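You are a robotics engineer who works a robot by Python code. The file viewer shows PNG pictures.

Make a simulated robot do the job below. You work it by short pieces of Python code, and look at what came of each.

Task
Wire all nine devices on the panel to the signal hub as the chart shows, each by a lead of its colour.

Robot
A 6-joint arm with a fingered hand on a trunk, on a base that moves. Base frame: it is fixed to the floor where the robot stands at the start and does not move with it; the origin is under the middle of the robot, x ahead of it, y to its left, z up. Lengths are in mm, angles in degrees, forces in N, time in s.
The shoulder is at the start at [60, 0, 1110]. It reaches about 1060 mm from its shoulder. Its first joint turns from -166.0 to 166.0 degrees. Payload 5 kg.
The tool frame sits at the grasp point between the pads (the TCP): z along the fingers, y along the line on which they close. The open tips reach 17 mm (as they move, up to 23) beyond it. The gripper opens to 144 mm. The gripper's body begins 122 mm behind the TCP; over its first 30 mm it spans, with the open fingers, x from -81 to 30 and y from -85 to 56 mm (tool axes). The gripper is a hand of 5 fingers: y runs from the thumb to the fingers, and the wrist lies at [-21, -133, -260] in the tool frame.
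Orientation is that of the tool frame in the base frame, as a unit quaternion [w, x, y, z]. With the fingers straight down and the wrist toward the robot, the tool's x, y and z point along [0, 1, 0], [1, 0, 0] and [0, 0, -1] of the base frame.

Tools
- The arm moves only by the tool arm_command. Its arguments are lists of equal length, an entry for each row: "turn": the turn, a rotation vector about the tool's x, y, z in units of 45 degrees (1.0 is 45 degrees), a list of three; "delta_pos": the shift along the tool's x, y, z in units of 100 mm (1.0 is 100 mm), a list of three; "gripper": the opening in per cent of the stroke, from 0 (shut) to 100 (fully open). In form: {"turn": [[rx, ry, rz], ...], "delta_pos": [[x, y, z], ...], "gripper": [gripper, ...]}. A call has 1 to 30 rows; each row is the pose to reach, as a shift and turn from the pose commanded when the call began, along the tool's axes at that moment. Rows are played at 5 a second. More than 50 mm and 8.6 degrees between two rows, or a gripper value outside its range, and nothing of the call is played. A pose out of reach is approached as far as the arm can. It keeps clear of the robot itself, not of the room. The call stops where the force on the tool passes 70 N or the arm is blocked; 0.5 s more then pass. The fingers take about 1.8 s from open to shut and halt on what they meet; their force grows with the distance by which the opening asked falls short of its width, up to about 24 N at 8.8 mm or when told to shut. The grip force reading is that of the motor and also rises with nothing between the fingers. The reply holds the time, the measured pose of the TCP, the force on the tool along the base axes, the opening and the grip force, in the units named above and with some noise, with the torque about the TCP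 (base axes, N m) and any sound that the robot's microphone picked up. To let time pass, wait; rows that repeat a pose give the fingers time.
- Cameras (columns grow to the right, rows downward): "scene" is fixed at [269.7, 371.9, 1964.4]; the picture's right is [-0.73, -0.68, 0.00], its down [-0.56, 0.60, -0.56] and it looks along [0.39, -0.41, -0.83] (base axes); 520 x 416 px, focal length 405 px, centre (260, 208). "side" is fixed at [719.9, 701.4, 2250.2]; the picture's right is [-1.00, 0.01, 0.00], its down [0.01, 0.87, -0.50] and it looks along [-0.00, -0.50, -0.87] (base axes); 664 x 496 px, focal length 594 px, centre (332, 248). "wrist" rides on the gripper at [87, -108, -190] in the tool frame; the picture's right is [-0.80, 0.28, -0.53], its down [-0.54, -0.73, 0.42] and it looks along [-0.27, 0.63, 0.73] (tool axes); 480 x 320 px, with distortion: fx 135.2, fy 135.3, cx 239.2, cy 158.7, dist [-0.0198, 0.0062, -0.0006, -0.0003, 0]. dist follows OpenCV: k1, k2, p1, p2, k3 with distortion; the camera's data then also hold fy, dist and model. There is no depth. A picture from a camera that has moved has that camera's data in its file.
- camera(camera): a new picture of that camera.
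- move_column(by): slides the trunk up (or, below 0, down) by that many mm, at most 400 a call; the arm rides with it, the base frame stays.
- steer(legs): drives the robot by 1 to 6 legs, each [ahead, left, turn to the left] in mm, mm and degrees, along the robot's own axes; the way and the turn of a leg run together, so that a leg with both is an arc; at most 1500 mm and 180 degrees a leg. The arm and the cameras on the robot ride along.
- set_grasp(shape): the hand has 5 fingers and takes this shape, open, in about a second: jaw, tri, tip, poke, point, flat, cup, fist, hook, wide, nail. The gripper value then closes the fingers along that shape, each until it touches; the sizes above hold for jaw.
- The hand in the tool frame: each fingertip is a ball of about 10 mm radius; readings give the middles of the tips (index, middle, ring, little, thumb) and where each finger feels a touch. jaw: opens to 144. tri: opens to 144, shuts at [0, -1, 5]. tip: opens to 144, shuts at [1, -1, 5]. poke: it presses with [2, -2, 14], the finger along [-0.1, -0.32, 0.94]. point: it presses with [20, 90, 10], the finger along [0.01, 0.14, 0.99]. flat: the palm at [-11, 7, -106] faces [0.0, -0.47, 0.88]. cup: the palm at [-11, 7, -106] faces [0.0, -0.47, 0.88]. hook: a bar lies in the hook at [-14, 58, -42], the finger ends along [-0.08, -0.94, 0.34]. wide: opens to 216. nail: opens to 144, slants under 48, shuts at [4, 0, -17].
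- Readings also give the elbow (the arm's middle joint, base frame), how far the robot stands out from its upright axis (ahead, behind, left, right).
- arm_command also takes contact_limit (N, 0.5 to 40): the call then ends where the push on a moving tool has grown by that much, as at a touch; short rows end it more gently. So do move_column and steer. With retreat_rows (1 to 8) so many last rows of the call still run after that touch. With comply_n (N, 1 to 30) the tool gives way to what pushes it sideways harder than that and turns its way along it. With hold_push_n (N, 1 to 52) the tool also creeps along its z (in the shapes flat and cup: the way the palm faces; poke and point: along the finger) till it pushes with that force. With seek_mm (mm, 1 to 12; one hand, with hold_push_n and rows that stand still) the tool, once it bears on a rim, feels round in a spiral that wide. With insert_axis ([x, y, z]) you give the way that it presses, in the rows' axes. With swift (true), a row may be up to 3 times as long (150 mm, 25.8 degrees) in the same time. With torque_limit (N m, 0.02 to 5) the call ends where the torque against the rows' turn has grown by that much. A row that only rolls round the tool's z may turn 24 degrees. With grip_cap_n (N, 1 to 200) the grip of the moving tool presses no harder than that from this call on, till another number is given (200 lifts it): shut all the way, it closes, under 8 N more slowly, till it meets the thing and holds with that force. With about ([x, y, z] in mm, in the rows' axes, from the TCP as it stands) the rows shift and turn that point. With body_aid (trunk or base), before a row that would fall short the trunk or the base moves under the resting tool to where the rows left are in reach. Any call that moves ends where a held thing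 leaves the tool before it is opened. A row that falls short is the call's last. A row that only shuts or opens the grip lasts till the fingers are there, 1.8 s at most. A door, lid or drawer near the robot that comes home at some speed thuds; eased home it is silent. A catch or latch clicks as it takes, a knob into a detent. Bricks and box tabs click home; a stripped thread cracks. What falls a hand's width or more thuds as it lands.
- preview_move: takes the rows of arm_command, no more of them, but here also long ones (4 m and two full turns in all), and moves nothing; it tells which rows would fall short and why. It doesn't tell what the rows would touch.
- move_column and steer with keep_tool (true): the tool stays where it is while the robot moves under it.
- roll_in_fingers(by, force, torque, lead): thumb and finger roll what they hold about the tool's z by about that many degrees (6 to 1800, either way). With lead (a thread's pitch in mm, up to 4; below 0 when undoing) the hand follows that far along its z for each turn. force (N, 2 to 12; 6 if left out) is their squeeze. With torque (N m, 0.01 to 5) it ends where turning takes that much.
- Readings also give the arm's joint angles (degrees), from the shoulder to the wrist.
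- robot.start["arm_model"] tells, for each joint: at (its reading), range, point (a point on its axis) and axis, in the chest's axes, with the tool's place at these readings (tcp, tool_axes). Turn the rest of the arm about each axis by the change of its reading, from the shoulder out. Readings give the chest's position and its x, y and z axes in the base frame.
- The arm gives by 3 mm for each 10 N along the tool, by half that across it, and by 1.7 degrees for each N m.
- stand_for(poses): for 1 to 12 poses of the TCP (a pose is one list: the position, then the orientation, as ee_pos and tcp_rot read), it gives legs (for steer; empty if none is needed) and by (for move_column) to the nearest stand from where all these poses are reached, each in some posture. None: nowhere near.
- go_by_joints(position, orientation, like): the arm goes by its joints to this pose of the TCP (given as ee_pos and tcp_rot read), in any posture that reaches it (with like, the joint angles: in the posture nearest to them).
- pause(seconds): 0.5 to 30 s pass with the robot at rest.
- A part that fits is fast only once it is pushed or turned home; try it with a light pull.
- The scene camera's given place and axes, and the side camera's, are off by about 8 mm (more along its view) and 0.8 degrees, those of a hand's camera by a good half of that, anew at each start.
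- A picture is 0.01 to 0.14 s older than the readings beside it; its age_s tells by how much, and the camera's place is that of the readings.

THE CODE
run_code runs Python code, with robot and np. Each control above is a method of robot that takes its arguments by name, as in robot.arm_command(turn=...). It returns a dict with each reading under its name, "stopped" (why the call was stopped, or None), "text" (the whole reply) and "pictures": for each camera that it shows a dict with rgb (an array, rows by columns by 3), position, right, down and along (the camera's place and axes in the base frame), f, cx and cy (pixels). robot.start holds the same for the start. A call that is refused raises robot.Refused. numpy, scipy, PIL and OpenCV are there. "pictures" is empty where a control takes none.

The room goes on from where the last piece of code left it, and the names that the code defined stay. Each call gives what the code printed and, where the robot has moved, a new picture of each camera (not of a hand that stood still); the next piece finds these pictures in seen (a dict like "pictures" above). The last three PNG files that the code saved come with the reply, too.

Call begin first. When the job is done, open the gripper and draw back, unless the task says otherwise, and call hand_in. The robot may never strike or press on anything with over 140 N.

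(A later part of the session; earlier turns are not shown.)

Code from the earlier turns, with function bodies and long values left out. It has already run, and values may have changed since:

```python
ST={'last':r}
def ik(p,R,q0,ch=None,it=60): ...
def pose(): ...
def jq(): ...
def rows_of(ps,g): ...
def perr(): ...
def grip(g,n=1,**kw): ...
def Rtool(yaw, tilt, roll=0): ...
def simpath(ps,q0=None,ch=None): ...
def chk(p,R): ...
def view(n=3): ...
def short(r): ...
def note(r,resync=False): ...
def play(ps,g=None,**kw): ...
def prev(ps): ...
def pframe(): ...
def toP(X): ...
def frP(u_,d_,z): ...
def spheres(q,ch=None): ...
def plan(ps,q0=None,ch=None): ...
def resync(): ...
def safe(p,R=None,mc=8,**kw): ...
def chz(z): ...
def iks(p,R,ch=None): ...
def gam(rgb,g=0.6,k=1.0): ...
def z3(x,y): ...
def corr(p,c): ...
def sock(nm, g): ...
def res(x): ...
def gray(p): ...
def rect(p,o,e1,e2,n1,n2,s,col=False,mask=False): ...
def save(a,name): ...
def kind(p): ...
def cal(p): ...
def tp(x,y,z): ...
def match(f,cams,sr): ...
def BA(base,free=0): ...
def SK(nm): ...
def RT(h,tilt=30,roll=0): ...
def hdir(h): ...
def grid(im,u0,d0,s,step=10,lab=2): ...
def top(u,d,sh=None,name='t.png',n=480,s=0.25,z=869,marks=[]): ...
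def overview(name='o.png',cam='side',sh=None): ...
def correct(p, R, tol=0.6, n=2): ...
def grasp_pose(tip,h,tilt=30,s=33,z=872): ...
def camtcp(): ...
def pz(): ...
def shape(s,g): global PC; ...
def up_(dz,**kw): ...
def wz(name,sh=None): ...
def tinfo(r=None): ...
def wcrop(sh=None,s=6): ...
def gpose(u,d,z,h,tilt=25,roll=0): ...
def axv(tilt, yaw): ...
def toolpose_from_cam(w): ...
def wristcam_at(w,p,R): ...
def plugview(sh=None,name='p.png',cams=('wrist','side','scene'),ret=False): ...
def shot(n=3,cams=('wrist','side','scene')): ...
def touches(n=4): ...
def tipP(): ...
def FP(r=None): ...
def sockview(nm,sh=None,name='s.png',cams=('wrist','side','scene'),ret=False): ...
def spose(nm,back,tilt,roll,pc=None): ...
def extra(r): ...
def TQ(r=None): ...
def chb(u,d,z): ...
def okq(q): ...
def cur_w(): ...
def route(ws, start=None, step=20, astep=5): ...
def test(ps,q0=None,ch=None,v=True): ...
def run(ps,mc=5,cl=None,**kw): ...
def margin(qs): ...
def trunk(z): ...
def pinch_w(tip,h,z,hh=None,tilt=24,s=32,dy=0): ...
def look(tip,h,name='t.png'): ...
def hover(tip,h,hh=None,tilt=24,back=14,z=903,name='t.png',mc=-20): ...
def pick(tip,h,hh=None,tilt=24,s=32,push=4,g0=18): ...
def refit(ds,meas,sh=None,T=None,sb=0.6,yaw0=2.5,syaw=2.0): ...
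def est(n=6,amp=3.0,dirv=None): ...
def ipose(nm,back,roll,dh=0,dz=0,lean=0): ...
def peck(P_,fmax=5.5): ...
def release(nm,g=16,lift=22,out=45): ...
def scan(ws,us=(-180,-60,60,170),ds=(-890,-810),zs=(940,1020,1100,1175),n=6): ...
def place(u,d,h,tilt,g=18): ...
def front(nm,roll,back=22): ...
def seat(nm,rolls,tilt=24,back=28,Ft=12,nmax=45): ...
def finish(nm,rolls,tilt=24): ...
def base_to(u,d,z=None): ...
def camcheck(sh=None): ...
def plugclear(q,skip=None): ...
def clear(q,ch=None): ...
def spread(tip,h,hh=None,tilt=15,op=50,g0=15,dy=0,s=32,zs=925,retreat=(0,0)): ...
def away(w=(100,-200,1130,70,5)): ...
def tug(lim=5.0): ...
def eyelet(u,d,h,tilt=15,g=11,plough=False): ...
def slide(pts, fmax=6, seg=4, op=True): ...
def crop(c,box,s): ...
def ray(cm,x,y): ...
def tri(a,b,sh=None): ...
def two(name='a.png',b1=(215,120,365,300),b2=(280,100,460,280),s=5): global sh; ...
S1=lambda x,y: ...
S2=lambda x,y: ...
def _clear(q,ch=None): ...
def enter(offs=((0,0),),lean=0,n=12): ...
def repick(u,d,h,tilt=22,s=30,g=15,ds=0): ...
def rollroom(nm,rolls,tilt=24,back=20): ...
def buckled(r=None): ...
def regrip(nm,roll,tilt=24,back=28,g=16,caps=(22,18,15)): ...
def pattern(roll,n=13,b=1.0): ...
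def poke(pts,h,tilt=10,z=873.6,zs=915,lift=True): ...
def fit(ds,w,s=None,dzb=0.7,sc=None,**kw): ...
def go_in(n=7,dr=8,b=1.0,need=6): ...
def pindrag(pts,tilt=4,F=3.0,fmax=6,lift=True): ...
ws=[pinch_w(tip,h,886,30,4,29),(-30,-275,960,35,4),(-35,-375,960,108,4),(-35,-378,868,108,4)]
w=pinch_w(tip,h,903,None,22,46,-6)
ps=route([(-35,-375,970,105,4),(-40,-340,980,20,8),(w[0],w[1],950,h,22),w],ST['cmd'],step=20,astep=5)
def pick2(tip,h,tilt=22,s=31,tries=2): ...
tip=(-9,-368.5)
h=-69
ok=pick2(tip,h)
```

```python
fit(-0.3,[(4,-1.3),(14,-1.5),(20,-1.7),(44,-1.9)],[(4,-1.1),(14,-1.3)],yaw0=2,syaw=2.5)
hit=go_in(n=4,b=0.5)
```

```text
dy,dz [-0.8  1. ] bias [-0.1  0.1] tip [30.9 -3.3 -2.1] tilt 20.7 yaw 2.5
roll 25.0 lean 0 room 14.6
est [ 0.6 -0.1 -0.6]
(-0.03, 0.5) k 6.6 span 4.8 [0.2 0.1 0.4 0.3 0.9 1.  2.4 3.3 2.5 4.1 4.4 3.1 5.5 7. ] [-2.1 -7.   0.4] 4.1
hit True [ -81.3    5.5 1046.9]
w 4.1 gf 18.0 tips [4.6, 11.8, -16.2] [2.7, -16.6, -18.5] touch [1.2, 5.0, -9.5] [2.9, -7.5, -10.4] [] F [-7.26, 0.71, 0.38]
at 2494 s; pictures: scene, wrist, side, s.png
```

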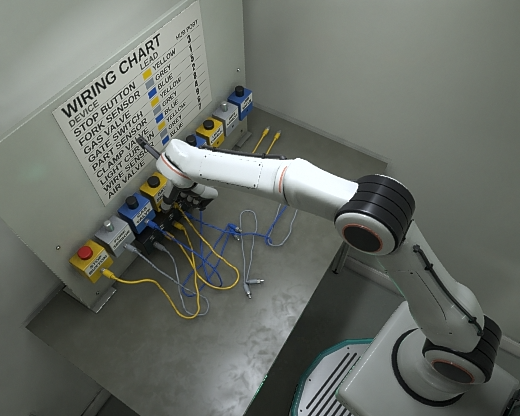

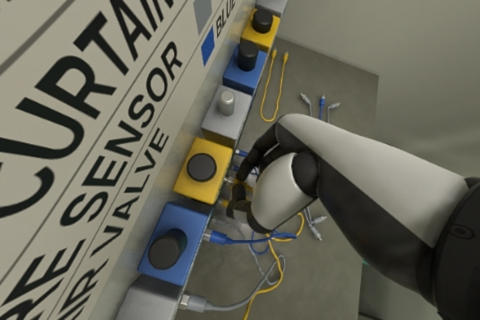

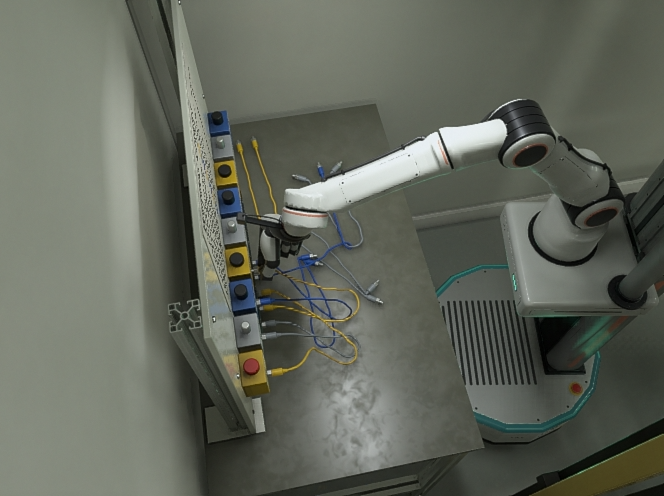

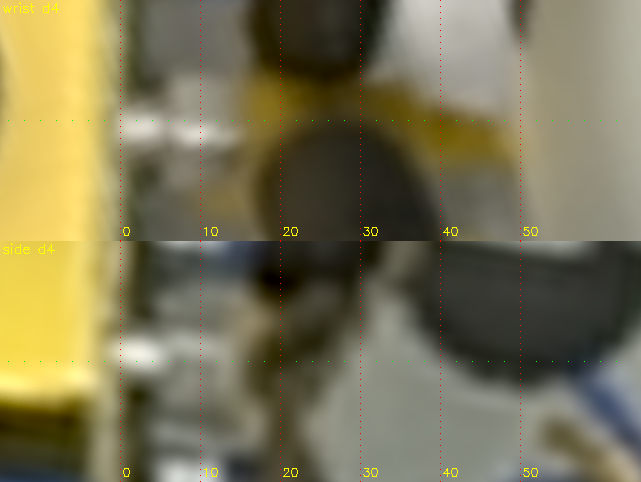

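```python
if finish('d4',[22,32,42]): away((-250,-330,1130,10,10))
```

```text
est [ 0.2 -0.8  0.2]
pre [-0.2 -0.5  0.1] None w 8.6 gf 17.8 tips [5.5, 12.9, -16.4] [3.5, -15.7, -17.9] touch [4.0, 6.4, -16.2] [1.9, -6.9, -16.8] [] F [-0.46, -0.6, -0.23] 
22:1.3/3 22:2.6/6 22:3.9/8 32:5.0/11 42:5.4/10 32:5.7/10 22:6.2/10 32:6.6/8 42:7.6/11 32:7.9/7 SNAP 22:9.1/9 32:9.9/9 42:10.7/11 32:10.9/11 22:11.1/11
o [ 0.1 11.1  1.8] F [ -0.3 -10.7   2.7] w 9.1
tug held 6.0 N at 7.6 mm, push again -8.1 {}
DONE ['d1', 'h1', 'd2', 'h2', 'h3', 'd3', 'h4', 'h5', 'd4']
at 2542 s; pictures: scene, wrist, side, s.png, o.png
```

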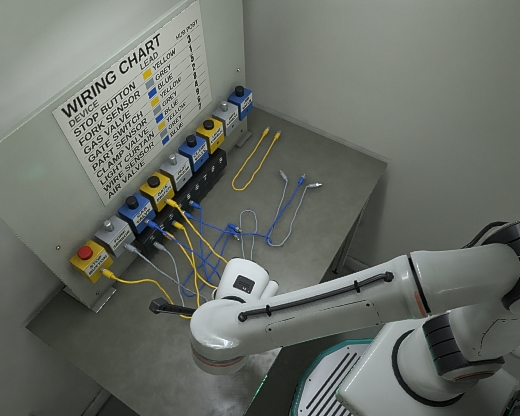

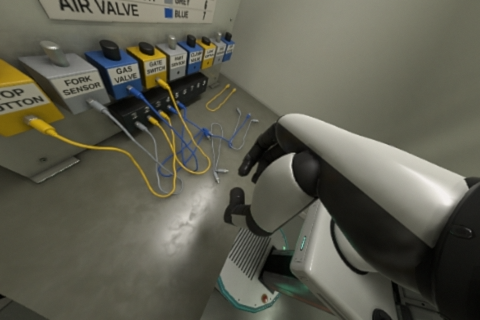

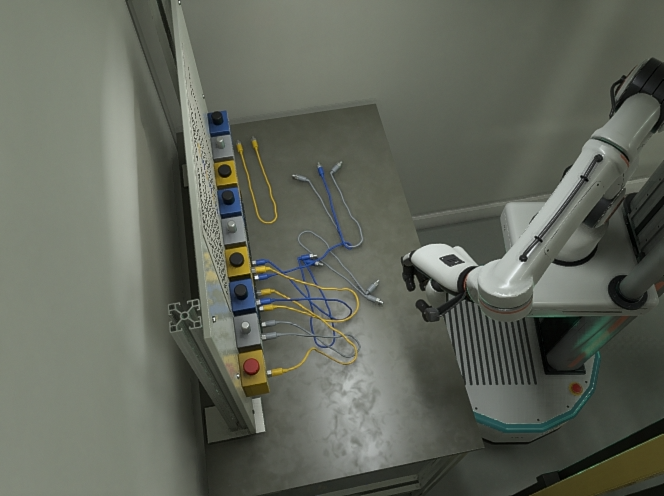

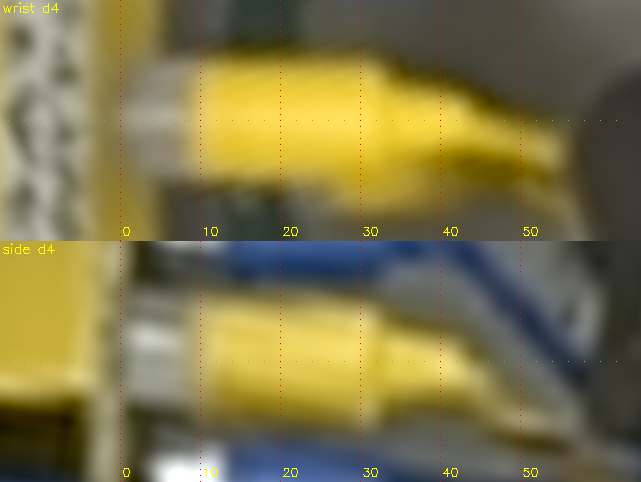

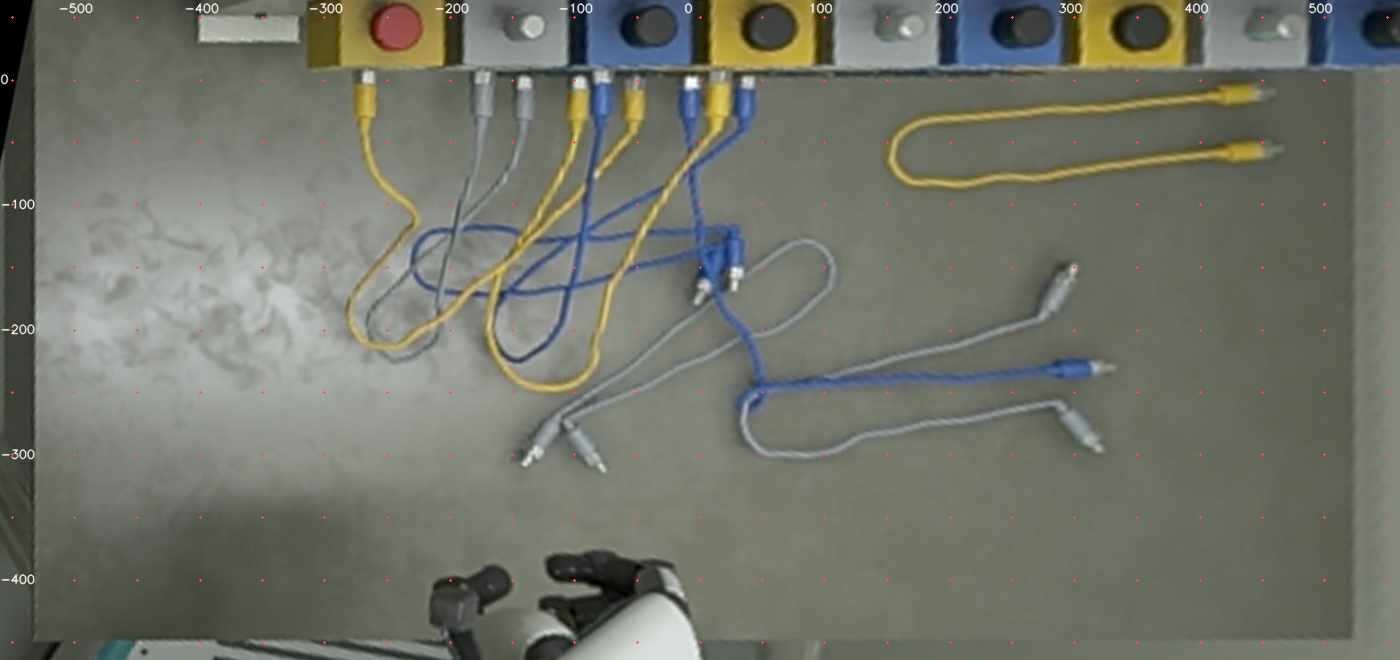

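```python
run(route([(-180,-330,1000,-20,8)],ST['cmd'],step=25,astep=6))
base_to(-160,-890,1000)
safe(*gpose(-150,-330,925,-34,4),step=15,hold=1);est(3);look((-143,-309),146)
```

```text
base [-156.2 -893.1    0. ] 0.4  {}
at 2554 s; pictures: scene, wrist, side, t.png
```

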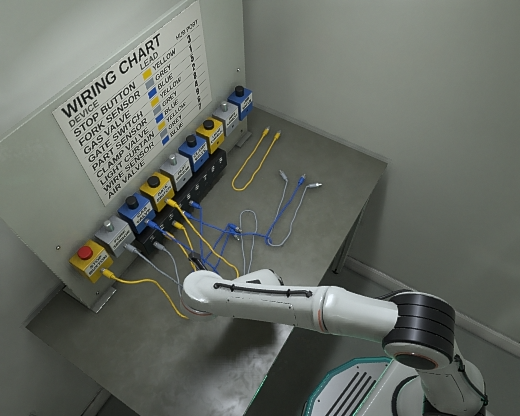

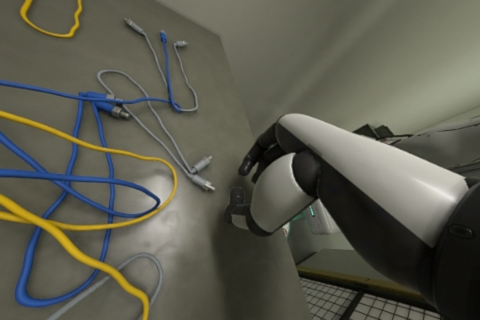

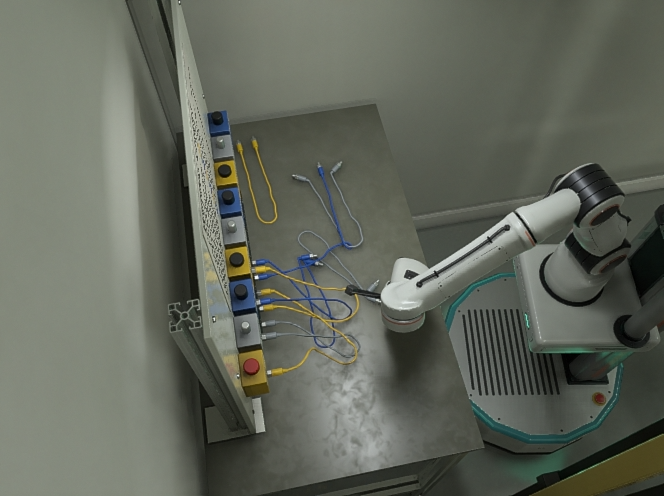

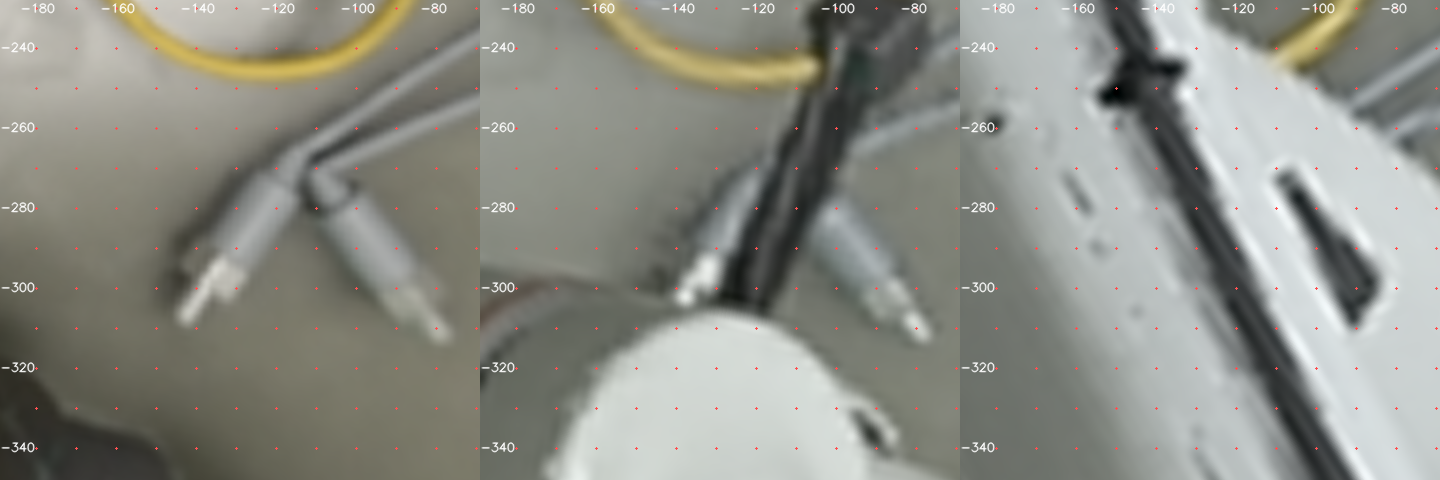

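```python
tip=(-144,-308);h=145
ws=[(-132,-291,892,-35,4),(-220,-345,892,-45,4),(-330,-385,892,-55,4)]
qs,ok,c=test(route(ws,ST['cmd'],step=12,astep=4))
if ok and pick(tip,h,-35,tilt=4,s=27,g0=17):
    grip(0,2,grip_cap_n=16)
    ps=route(ws,ST['cmd'],step=8,astep=3)
    for i in range(0,len(ps),6):
        r=run(ps[i:i+6]);print(FP(),end=' ')
        if np.linalg.norm(FP())>5: break
    tinfo();sh=shot();overview()
```

```text
err 0.0 step 1 {'table': 29, 'dev': 144, 'hub': 174, 'chart': 191, 'wall': 617, 'back': 294, 'plugs': 103, 'fence': 208} 
   min [-39.  24.  85. -62. 108. 110.] max [-22.  32.  93. -51. 125. 133.] end [-39.  32.  85. -51. 125. 133.]
down [[9.4, 16.7, -5.3], None, None, None, None] [-128.7 -284.4  870.2]
w 9.6 gf 6.9 tips [5.1, 13.8, -16.6] [2.2, -17.1, -17.6] touch [4.8, 7.4, -13.9] [3.7, -7.9, -16.2] [] F [0.61, 0.6, 4.72] 
w 7.3 gf 24.1 tips [4.7, 13.0, -16.7] [2.4, -15.9, -17.5] touch [4.7, 5.7, -16.3] [2.7, -7.6, -17.2] [] F [-0.06, -0.13, -0.24] 
[ 0.5  0.1 -0.6] [-1.   0.3  0.4] [-0.3  0.3  0.6] [-0.4 -0.2 -0.4] [-1.3  0.5 -0.2] w 6.8 gf 15.8 tips [4.7, 12.6, -16.2] [2.4, -15.9, -17.5] touch [4.5, 5.8, -14.7] [2.8, -8.5, -15.6] [] F [0.2, 1.4, -0.2]
at 2578 s; pictures: scene, wrist, side, o.png
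```

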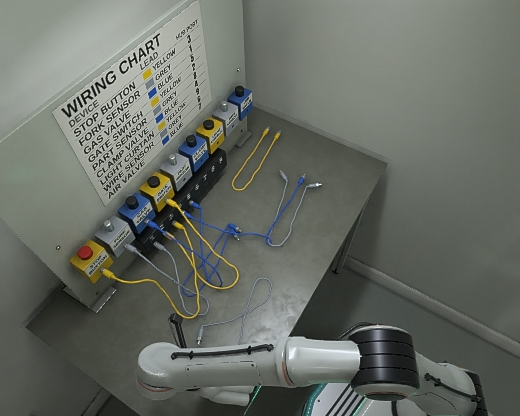

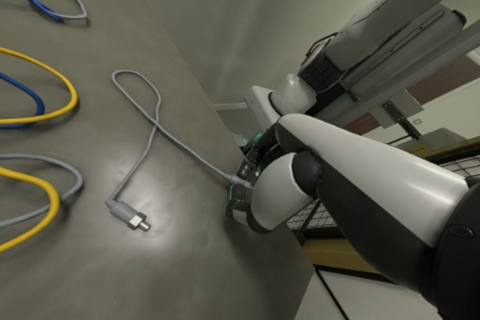

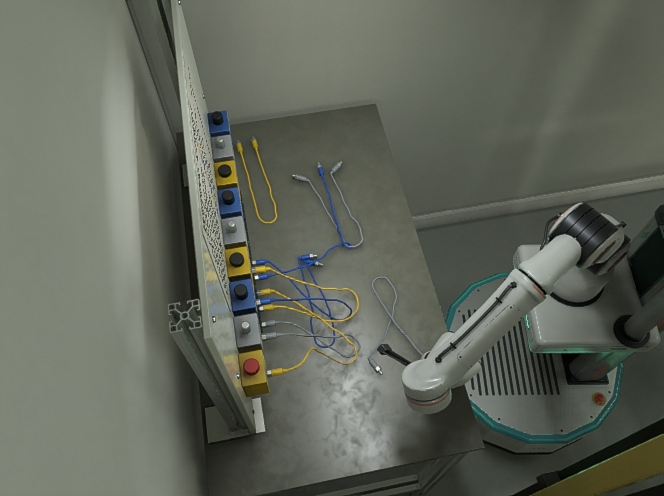

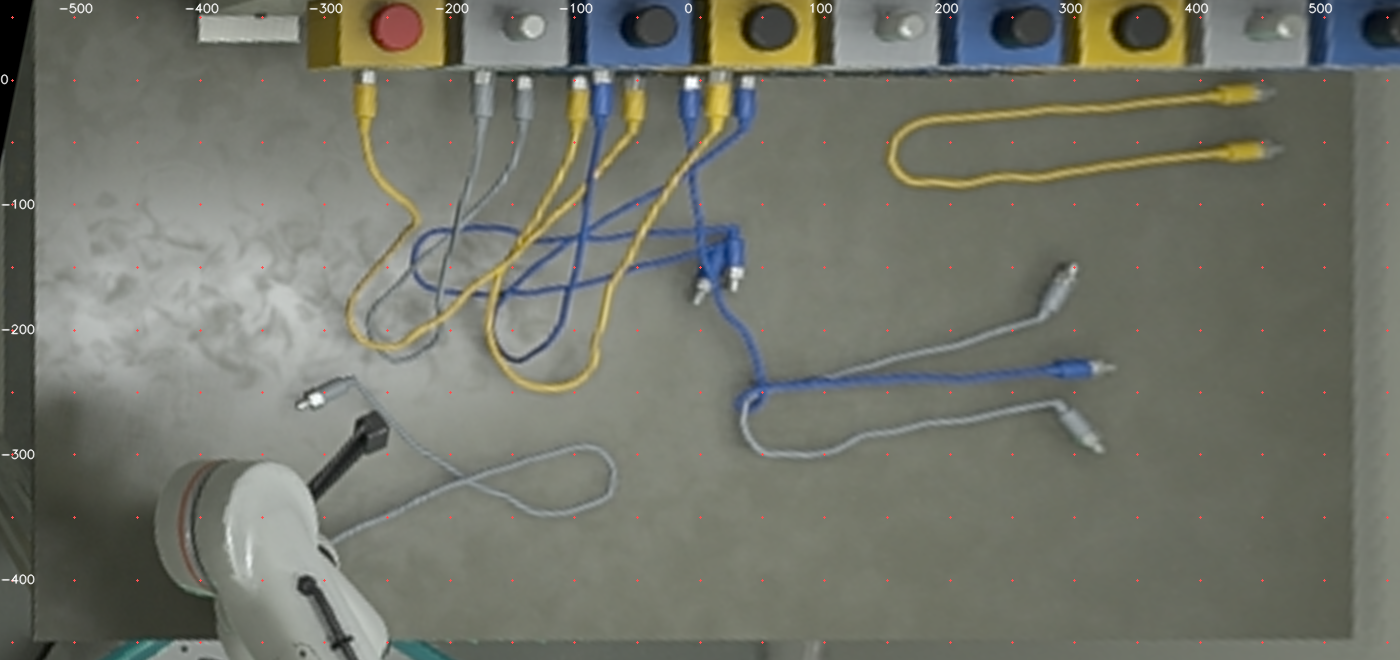

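```python
run(route([(-335,-380,890,-65,4)],ST['cmd'],step=8,astep=3));est(4)
place(-335,-380,-65,4)
run(route([(-335,-380,960,-55,8),(-100,-330,1000,0,10),(70,-220,960,20,10)],ST['cmd'],step=20,astep=5));est(3)
sh=shot(4);sh['wrist']=wristcam_at(sh['wrist'],*sh['cmd']);top(30,-140,n=520,s=0.3);overview()
```

```text
placed [-335.2 -381.   870.4]
at 2597 s; pictures: scene, wrist, side, t.png, o.png
```

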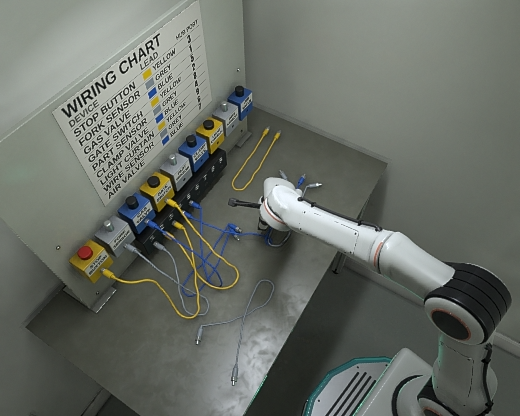

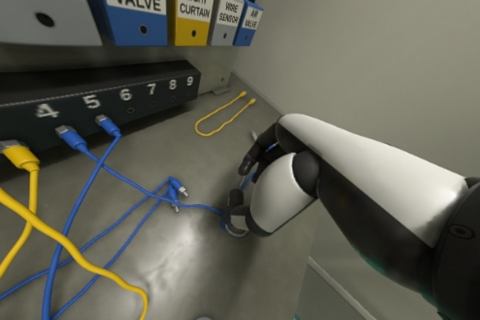

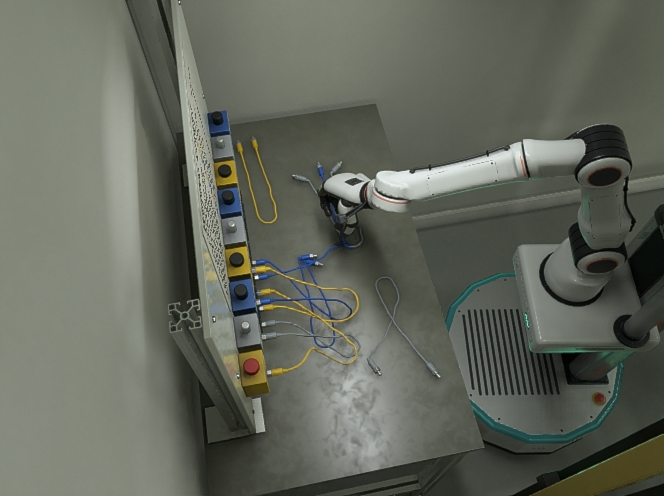

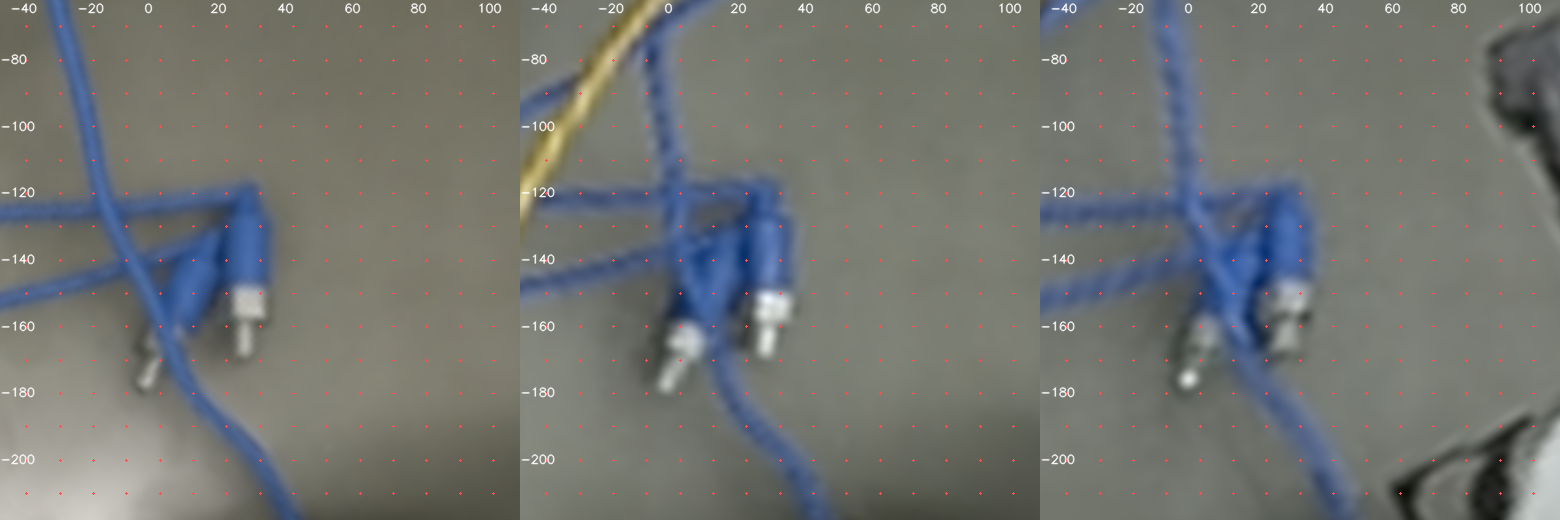

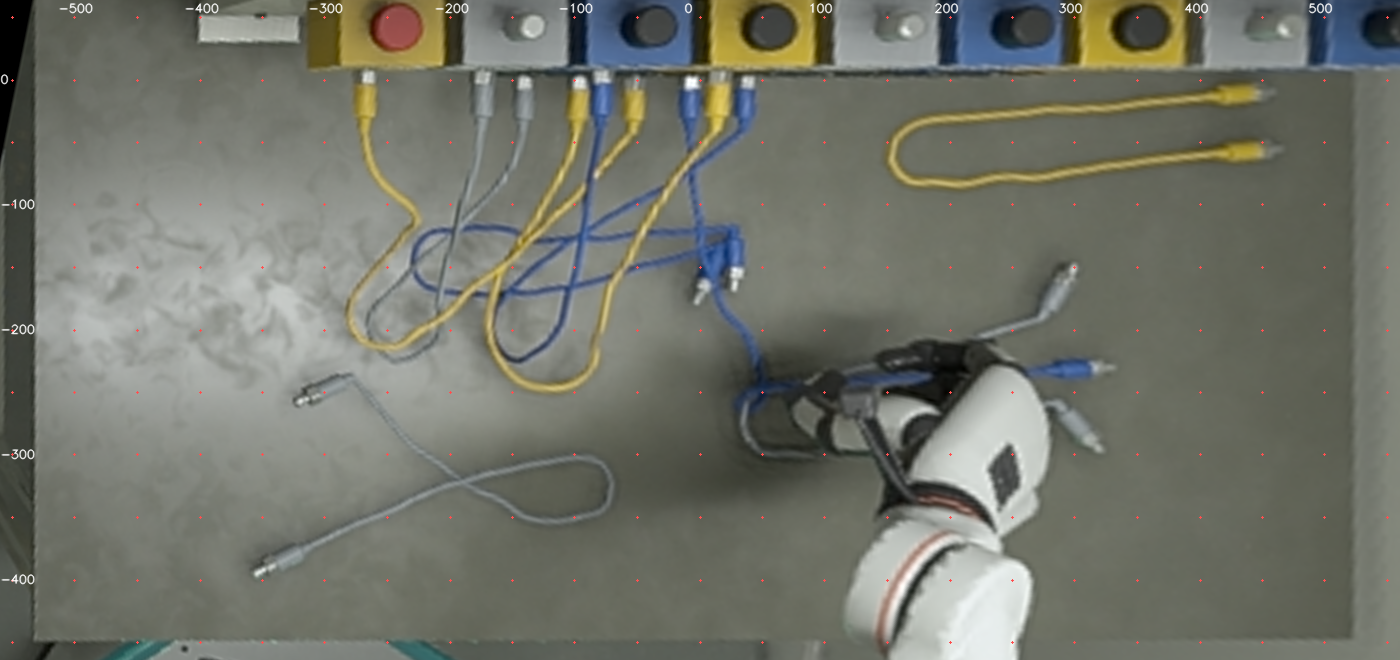

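```python
ok=poke([(14,-168),(28,-164),(42,-156),(54,-146),(62,-138)],10,tilt=10)
up_(25,step=10);shape('nail',18)
ps=route([(70,-150,940,40,6),(85,-128,925,78,4)],ST['cmd'],step=15,astep=4);qs,ok,c=test(ps)
run(ps);est(3);look((75,-128),-100)
```

```text
poke down [  14.9 -168.2  869.9] [[-4.0, 2.9, 14.0], None, None, None, None]
(28, -164) [ 0.4 -1.  -0.1] 
(42, -156) [ 0.5 -0.3 -0.2] 
(54, -146) [ 0.2 -1.5  0. ] 
(62, -138) [ 0.1 -0.1  0.4] 
err 0.0 step 9 {'table': 62, 'dev': 72, 'hub': 59, 'chart': 106, 'wall': 366, 'back': 209, 'plugs': 84, 'fence': 417} 
   min [ -1.  25.  80. -56.  34. -33.] max [13. 32. 89.  9. 61. 74.] end [ 13.  32.  80.   9.  39. -33.]
at 2626 s; pictures: scene, wrist, side, t.png
```

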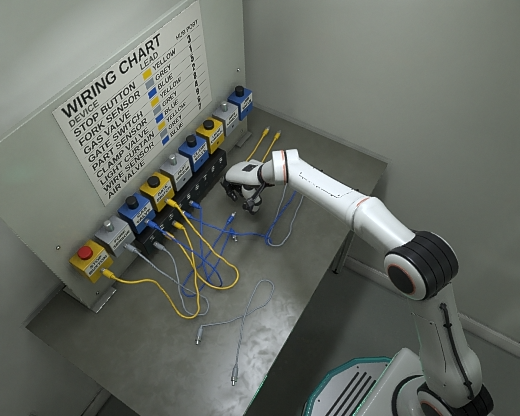

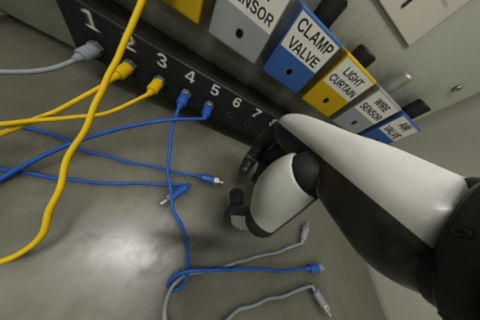

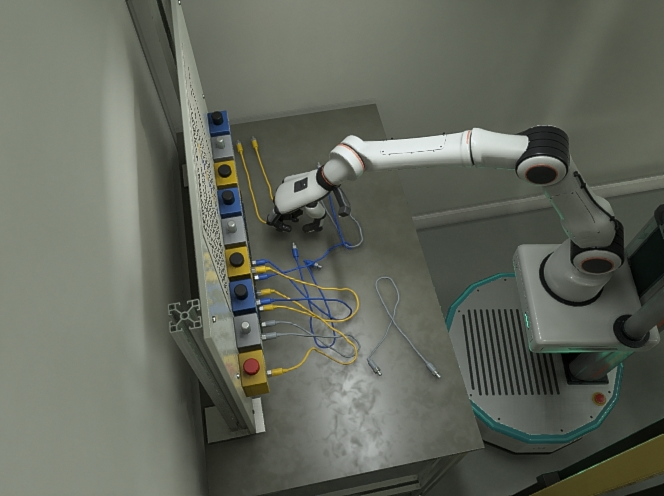

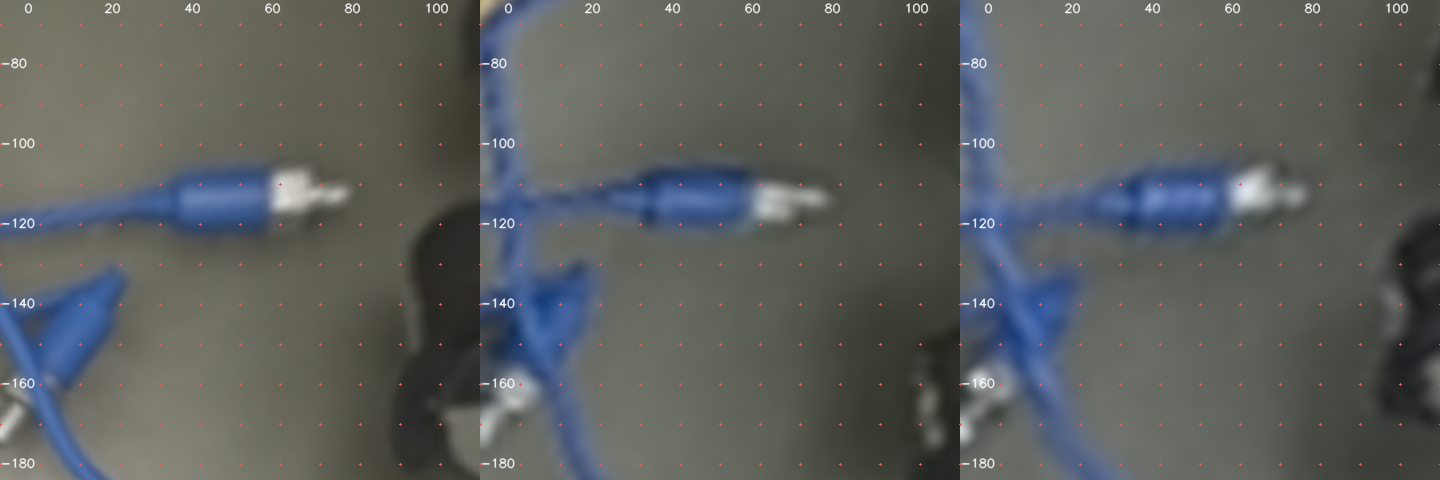

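```python
tip=(78,-113);h=-89
ws=[(50,-114,893,91,4),(200,-128,897,91,4),(345,-125,897,91,4)]
qs,ok,c=test(route([(48,-113,868,91,4)]+ws,ST['cmd'],step=12,astep=4))
if ok and pick(tip,h,91,tilt=4,s=30):
    grip(0,2,grip_cap_n=16)
    ps=route(ws,ST['cmd'],step=8,astep=3)
    for i in range(0,len(ps),4):
        r=run(ps[i:i+4]);print(FP(),end=' ')
        if np.linalg.norm(FP())>4: break
    tinfo();sh=shot();overview()
```

```text
err 37.4 step 11 {'table': 5, 'dev': 64, 'hub': 43, 'chart': 90, 'wall': 122, 'back': 193, 'plugs': 30, 'fence': 446} 
   min [ 12.  32.  16.   6.  39. -70.] max [ 33.  71.  80.  21.  81. -37.] end [ 33.  70.  19.   7.  79. -70.]
at 2626 s; pictures: none, as the robot has not moved
```

```python
base_to(20,-850,1000)
qs,ok,c=test(route([(48,-113,868,91,4)]+ws,ST['cmd'],step=12,astep=4))
if ok and pick(tip,h,91,tilt=4,s=30):
    grip(0,2,grip_cap_n=16)
    ps=route(ws,ST['cmd'],step=8,astep=3)
    for i in range(0,len(ps),4):
        r=run(ps[i:i+4]);print(FP(),end=' ')
        if np.linalg.norm(FP())>4: break
    tinfo();sh=shot();overview()
```

```text
base [  17.9 -845.1    0. ] 0.3  {}
err 0.0 step 5 {'table': 5, 'dev': 64, 'hub': 43, 'chart': 90, 'wall': 101, 'back': 193, 'plugs': 30, 'fence': 585} 
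   min [ -4.  18.  74.  -2.  24. -68.] max [ 24.  38. 101.  24.  51.  -7.] end [ 24.  38.  74.  22.  51. -68.]
down [None, None, None, None, [-1.9, -15.6, -6.0]] [  48.5 -112.4  870.9]
w 10.3 gf 7.4 tips [5.2, 14.7, -15.9] [2.9, -15.6, -17.7] touch [4.7, 7.1, -12.8] [2.4, -7.7, -14.8] [] F [0.45, -0.09, 3.61] 
w 6.4 gf 23.8 tips [3.4, 13.1, -15.9] [2.5, -15.7, -18.0] touch [3.4, 6.9, -15.2] [2.9, -6.8, -16.2] [] F [-0.05, 0.08, -0.49] 
[-0.8 -0.1 -0.7] [ 0.   0.6 -0.2] [-0.1  0.6  0.2] [-0.2  0.5 -1. ] [-0.1 -0.1 -0.4] [ 0.4  0.  -0.4] [ 0.2 -0.5 -0.4] [ 0.7  0.5 -0.8] [ 0.5 -0.1 -1.1] [-0.3  0.2  0. ] w 7.1 gf 15.9 tips [5.1, 12.8, -16.4] [2.4, -14.9, -17.8] touch [4.4, 6.1, -15.4] [2.9, -6.9, -15.6] [] F [0.1, 0.3, 0.0]
at 2658 s; pictures: scene, wrist, side, o.png
```

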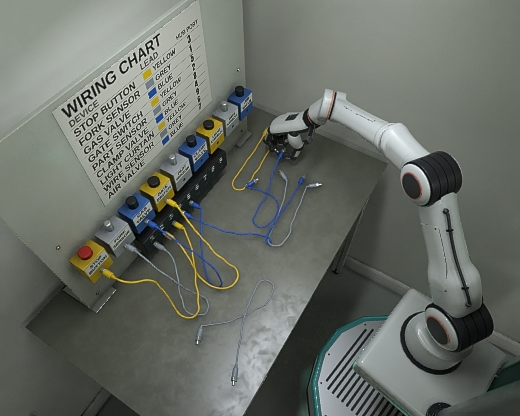

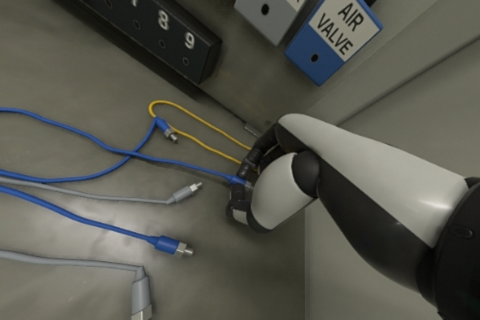

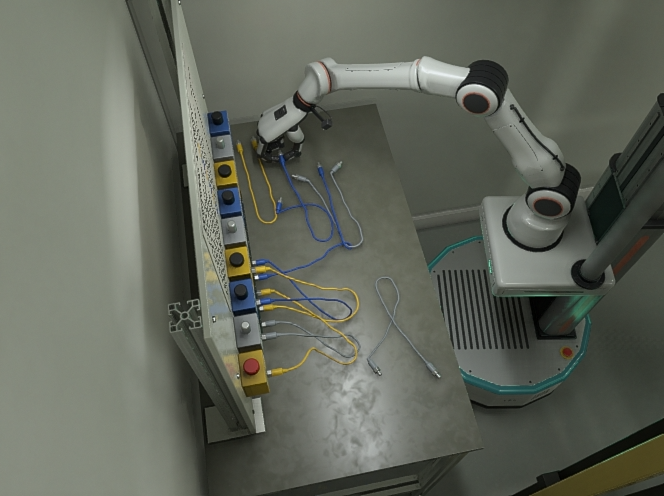

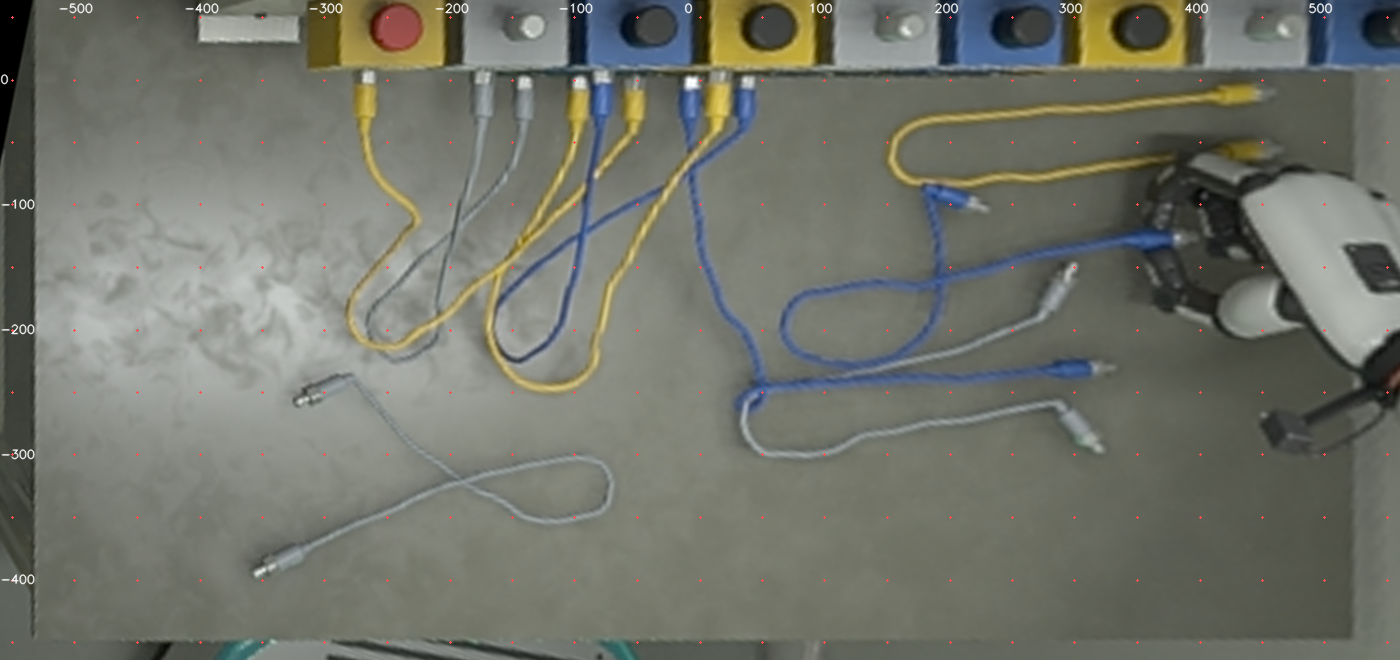

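```python
ps=route([(340,-130,950,88,4),(290,-160,1100,60,4),(230,-190,1250,25,4),(220,-210,1380,0,4),(220,-220,1450,-10,4)],ST['cmd'],step=9,astep=3)
qs,ok,c=test(ps,ch=chb(18,-845,1175),q0=ik(*ST['cmd'],jq(),chb(18,-845,1175))[0])
trunk(1175)
for i in range(0,len(ps),12):
    r=run(ps[i:i+12]);print(FP(),end=' ')
    if np.linalg.norm(FP())>4: break
grip(0,8);two('a.png',(215,70,365,250),(240,50,420,230));tinfo()
```

```text
err 0.0 step 6 {'table': 43, 'dev': 66, 'hub': 148, 'chart': 103, 'wall': 103, 'back': 206, 'fence': 586} 
   min [ -5.  10.  33. -98.  27. -82.] max [ 24.  49.  98.  41. 145.  49.] end [ -5.  29.  33. -98. 145.  21.]
[ 0.3 -0.4 -0.3] [ 0.5 -0.3  0. ] [-0.4  0.6  0.4] [0.  0.2 0.1] [ 0.3  0.6 -0.6] [-1.1  0.  -0.4] w 7.3 gf 16.0 tips [5.1, 12.8, -16.4] [3.8, -15.2, -18.1] touch [4.4, 6.0, -15.6] [3.0, -6.8, -15.6] [] F [0.14, -0.14, -0.64]
at 2680 s; pictures: scene, wrist, side, a.png
```

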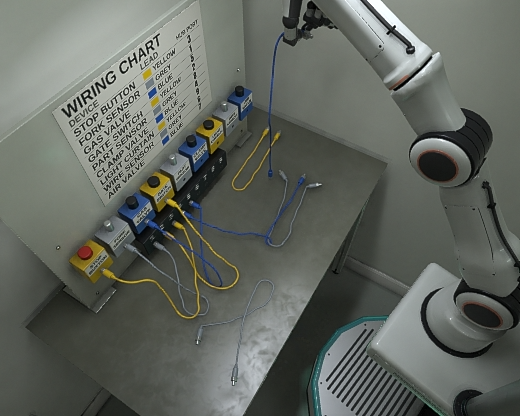

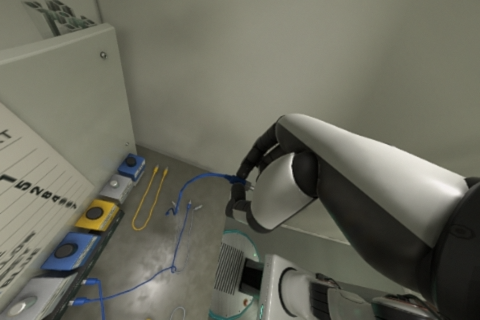

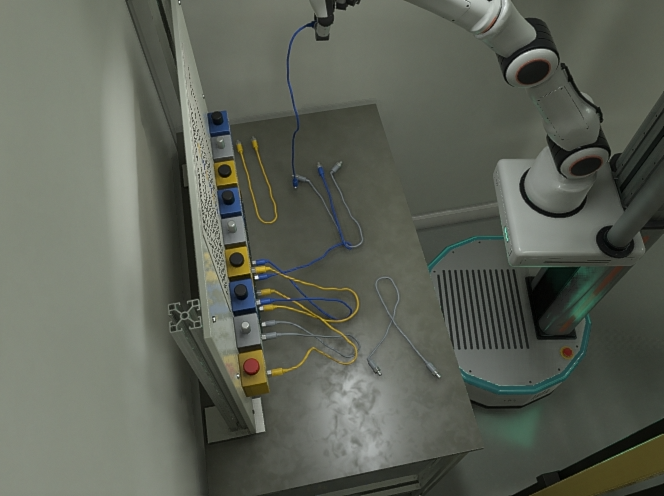

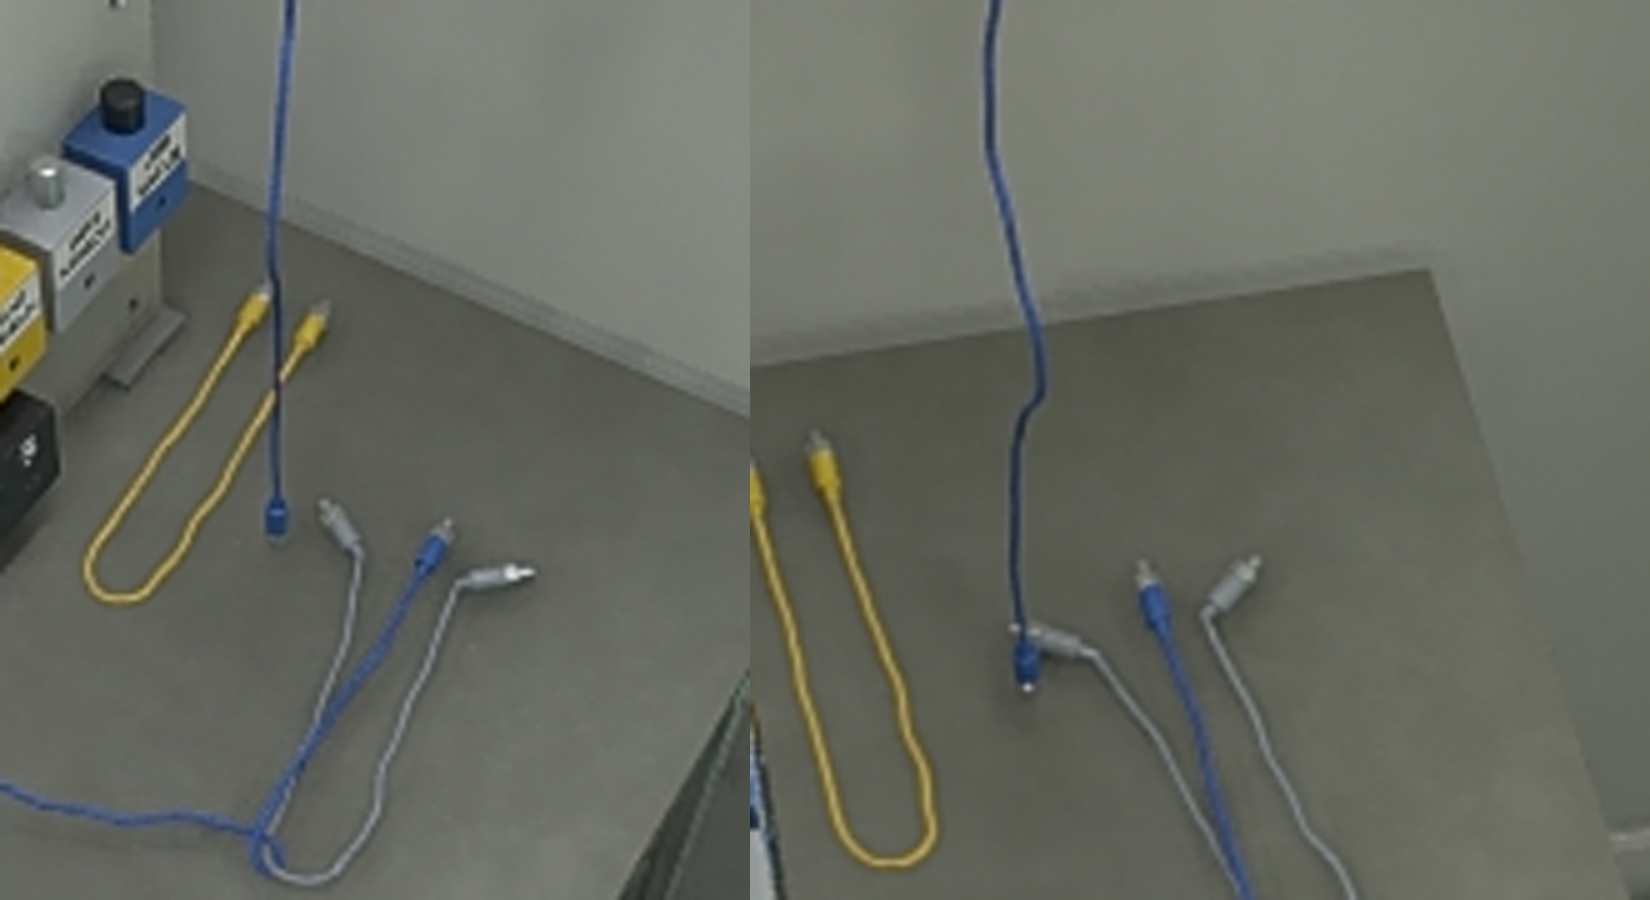

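```python
print('BL',tri((215+276/5,70+517/5),(240+(1026-750)/5,50+660/5)))
a=[(230,-240,1465,-5,4),(410,-440,1465,5,4)]
b=[(410,-440,1420,5,4),(360,-430,1385,-10,4),(260,-410,1300,-35,4),(150,-395,1160,-55,4)]
c_=[(60,-390,1010,-68,4),(0,-390,900,-75,4)]
qs,ok,c=test(route(a+b+c_,ST['cmd'],step=9,astep=3))
if ok and min(c.values())>15:
    run(route(a,ST['cmd'],step=7,astep=2));grip(0,12);two('b.png',(250,90,400,270),(280,60,460,240))
    run(route(b,ST['cmd'],step=8,astep=2));sh=shot();overview();tinfo()
```

```text
BL [ 231.4 -148.9  922.2]
err 0.0 step 3 {'table': 37, 'dev': 221, 'hub': 261, 'chart': 183, 'wall': 65, 'back': 272, 'plugs': 185, 'fence': 528} 
   min [-22.  -8.  36. -95.  88.  14.] max [ 31.  36. 109. -32. 141. 154.] end [-22.  36. 106. -32.  90. 154.]
w 7.3 gf 16.3 tips [5.1, 12.8, -16.4] [3.8, -15.2, -18.1] touch [4.0, 6.6, -14.8] [3.5, -7.9, -15.9] [] F [0.04, -0.45, 0.06]
at 2706 s; pictures: scene, wrist, side, b.png, o.png
```

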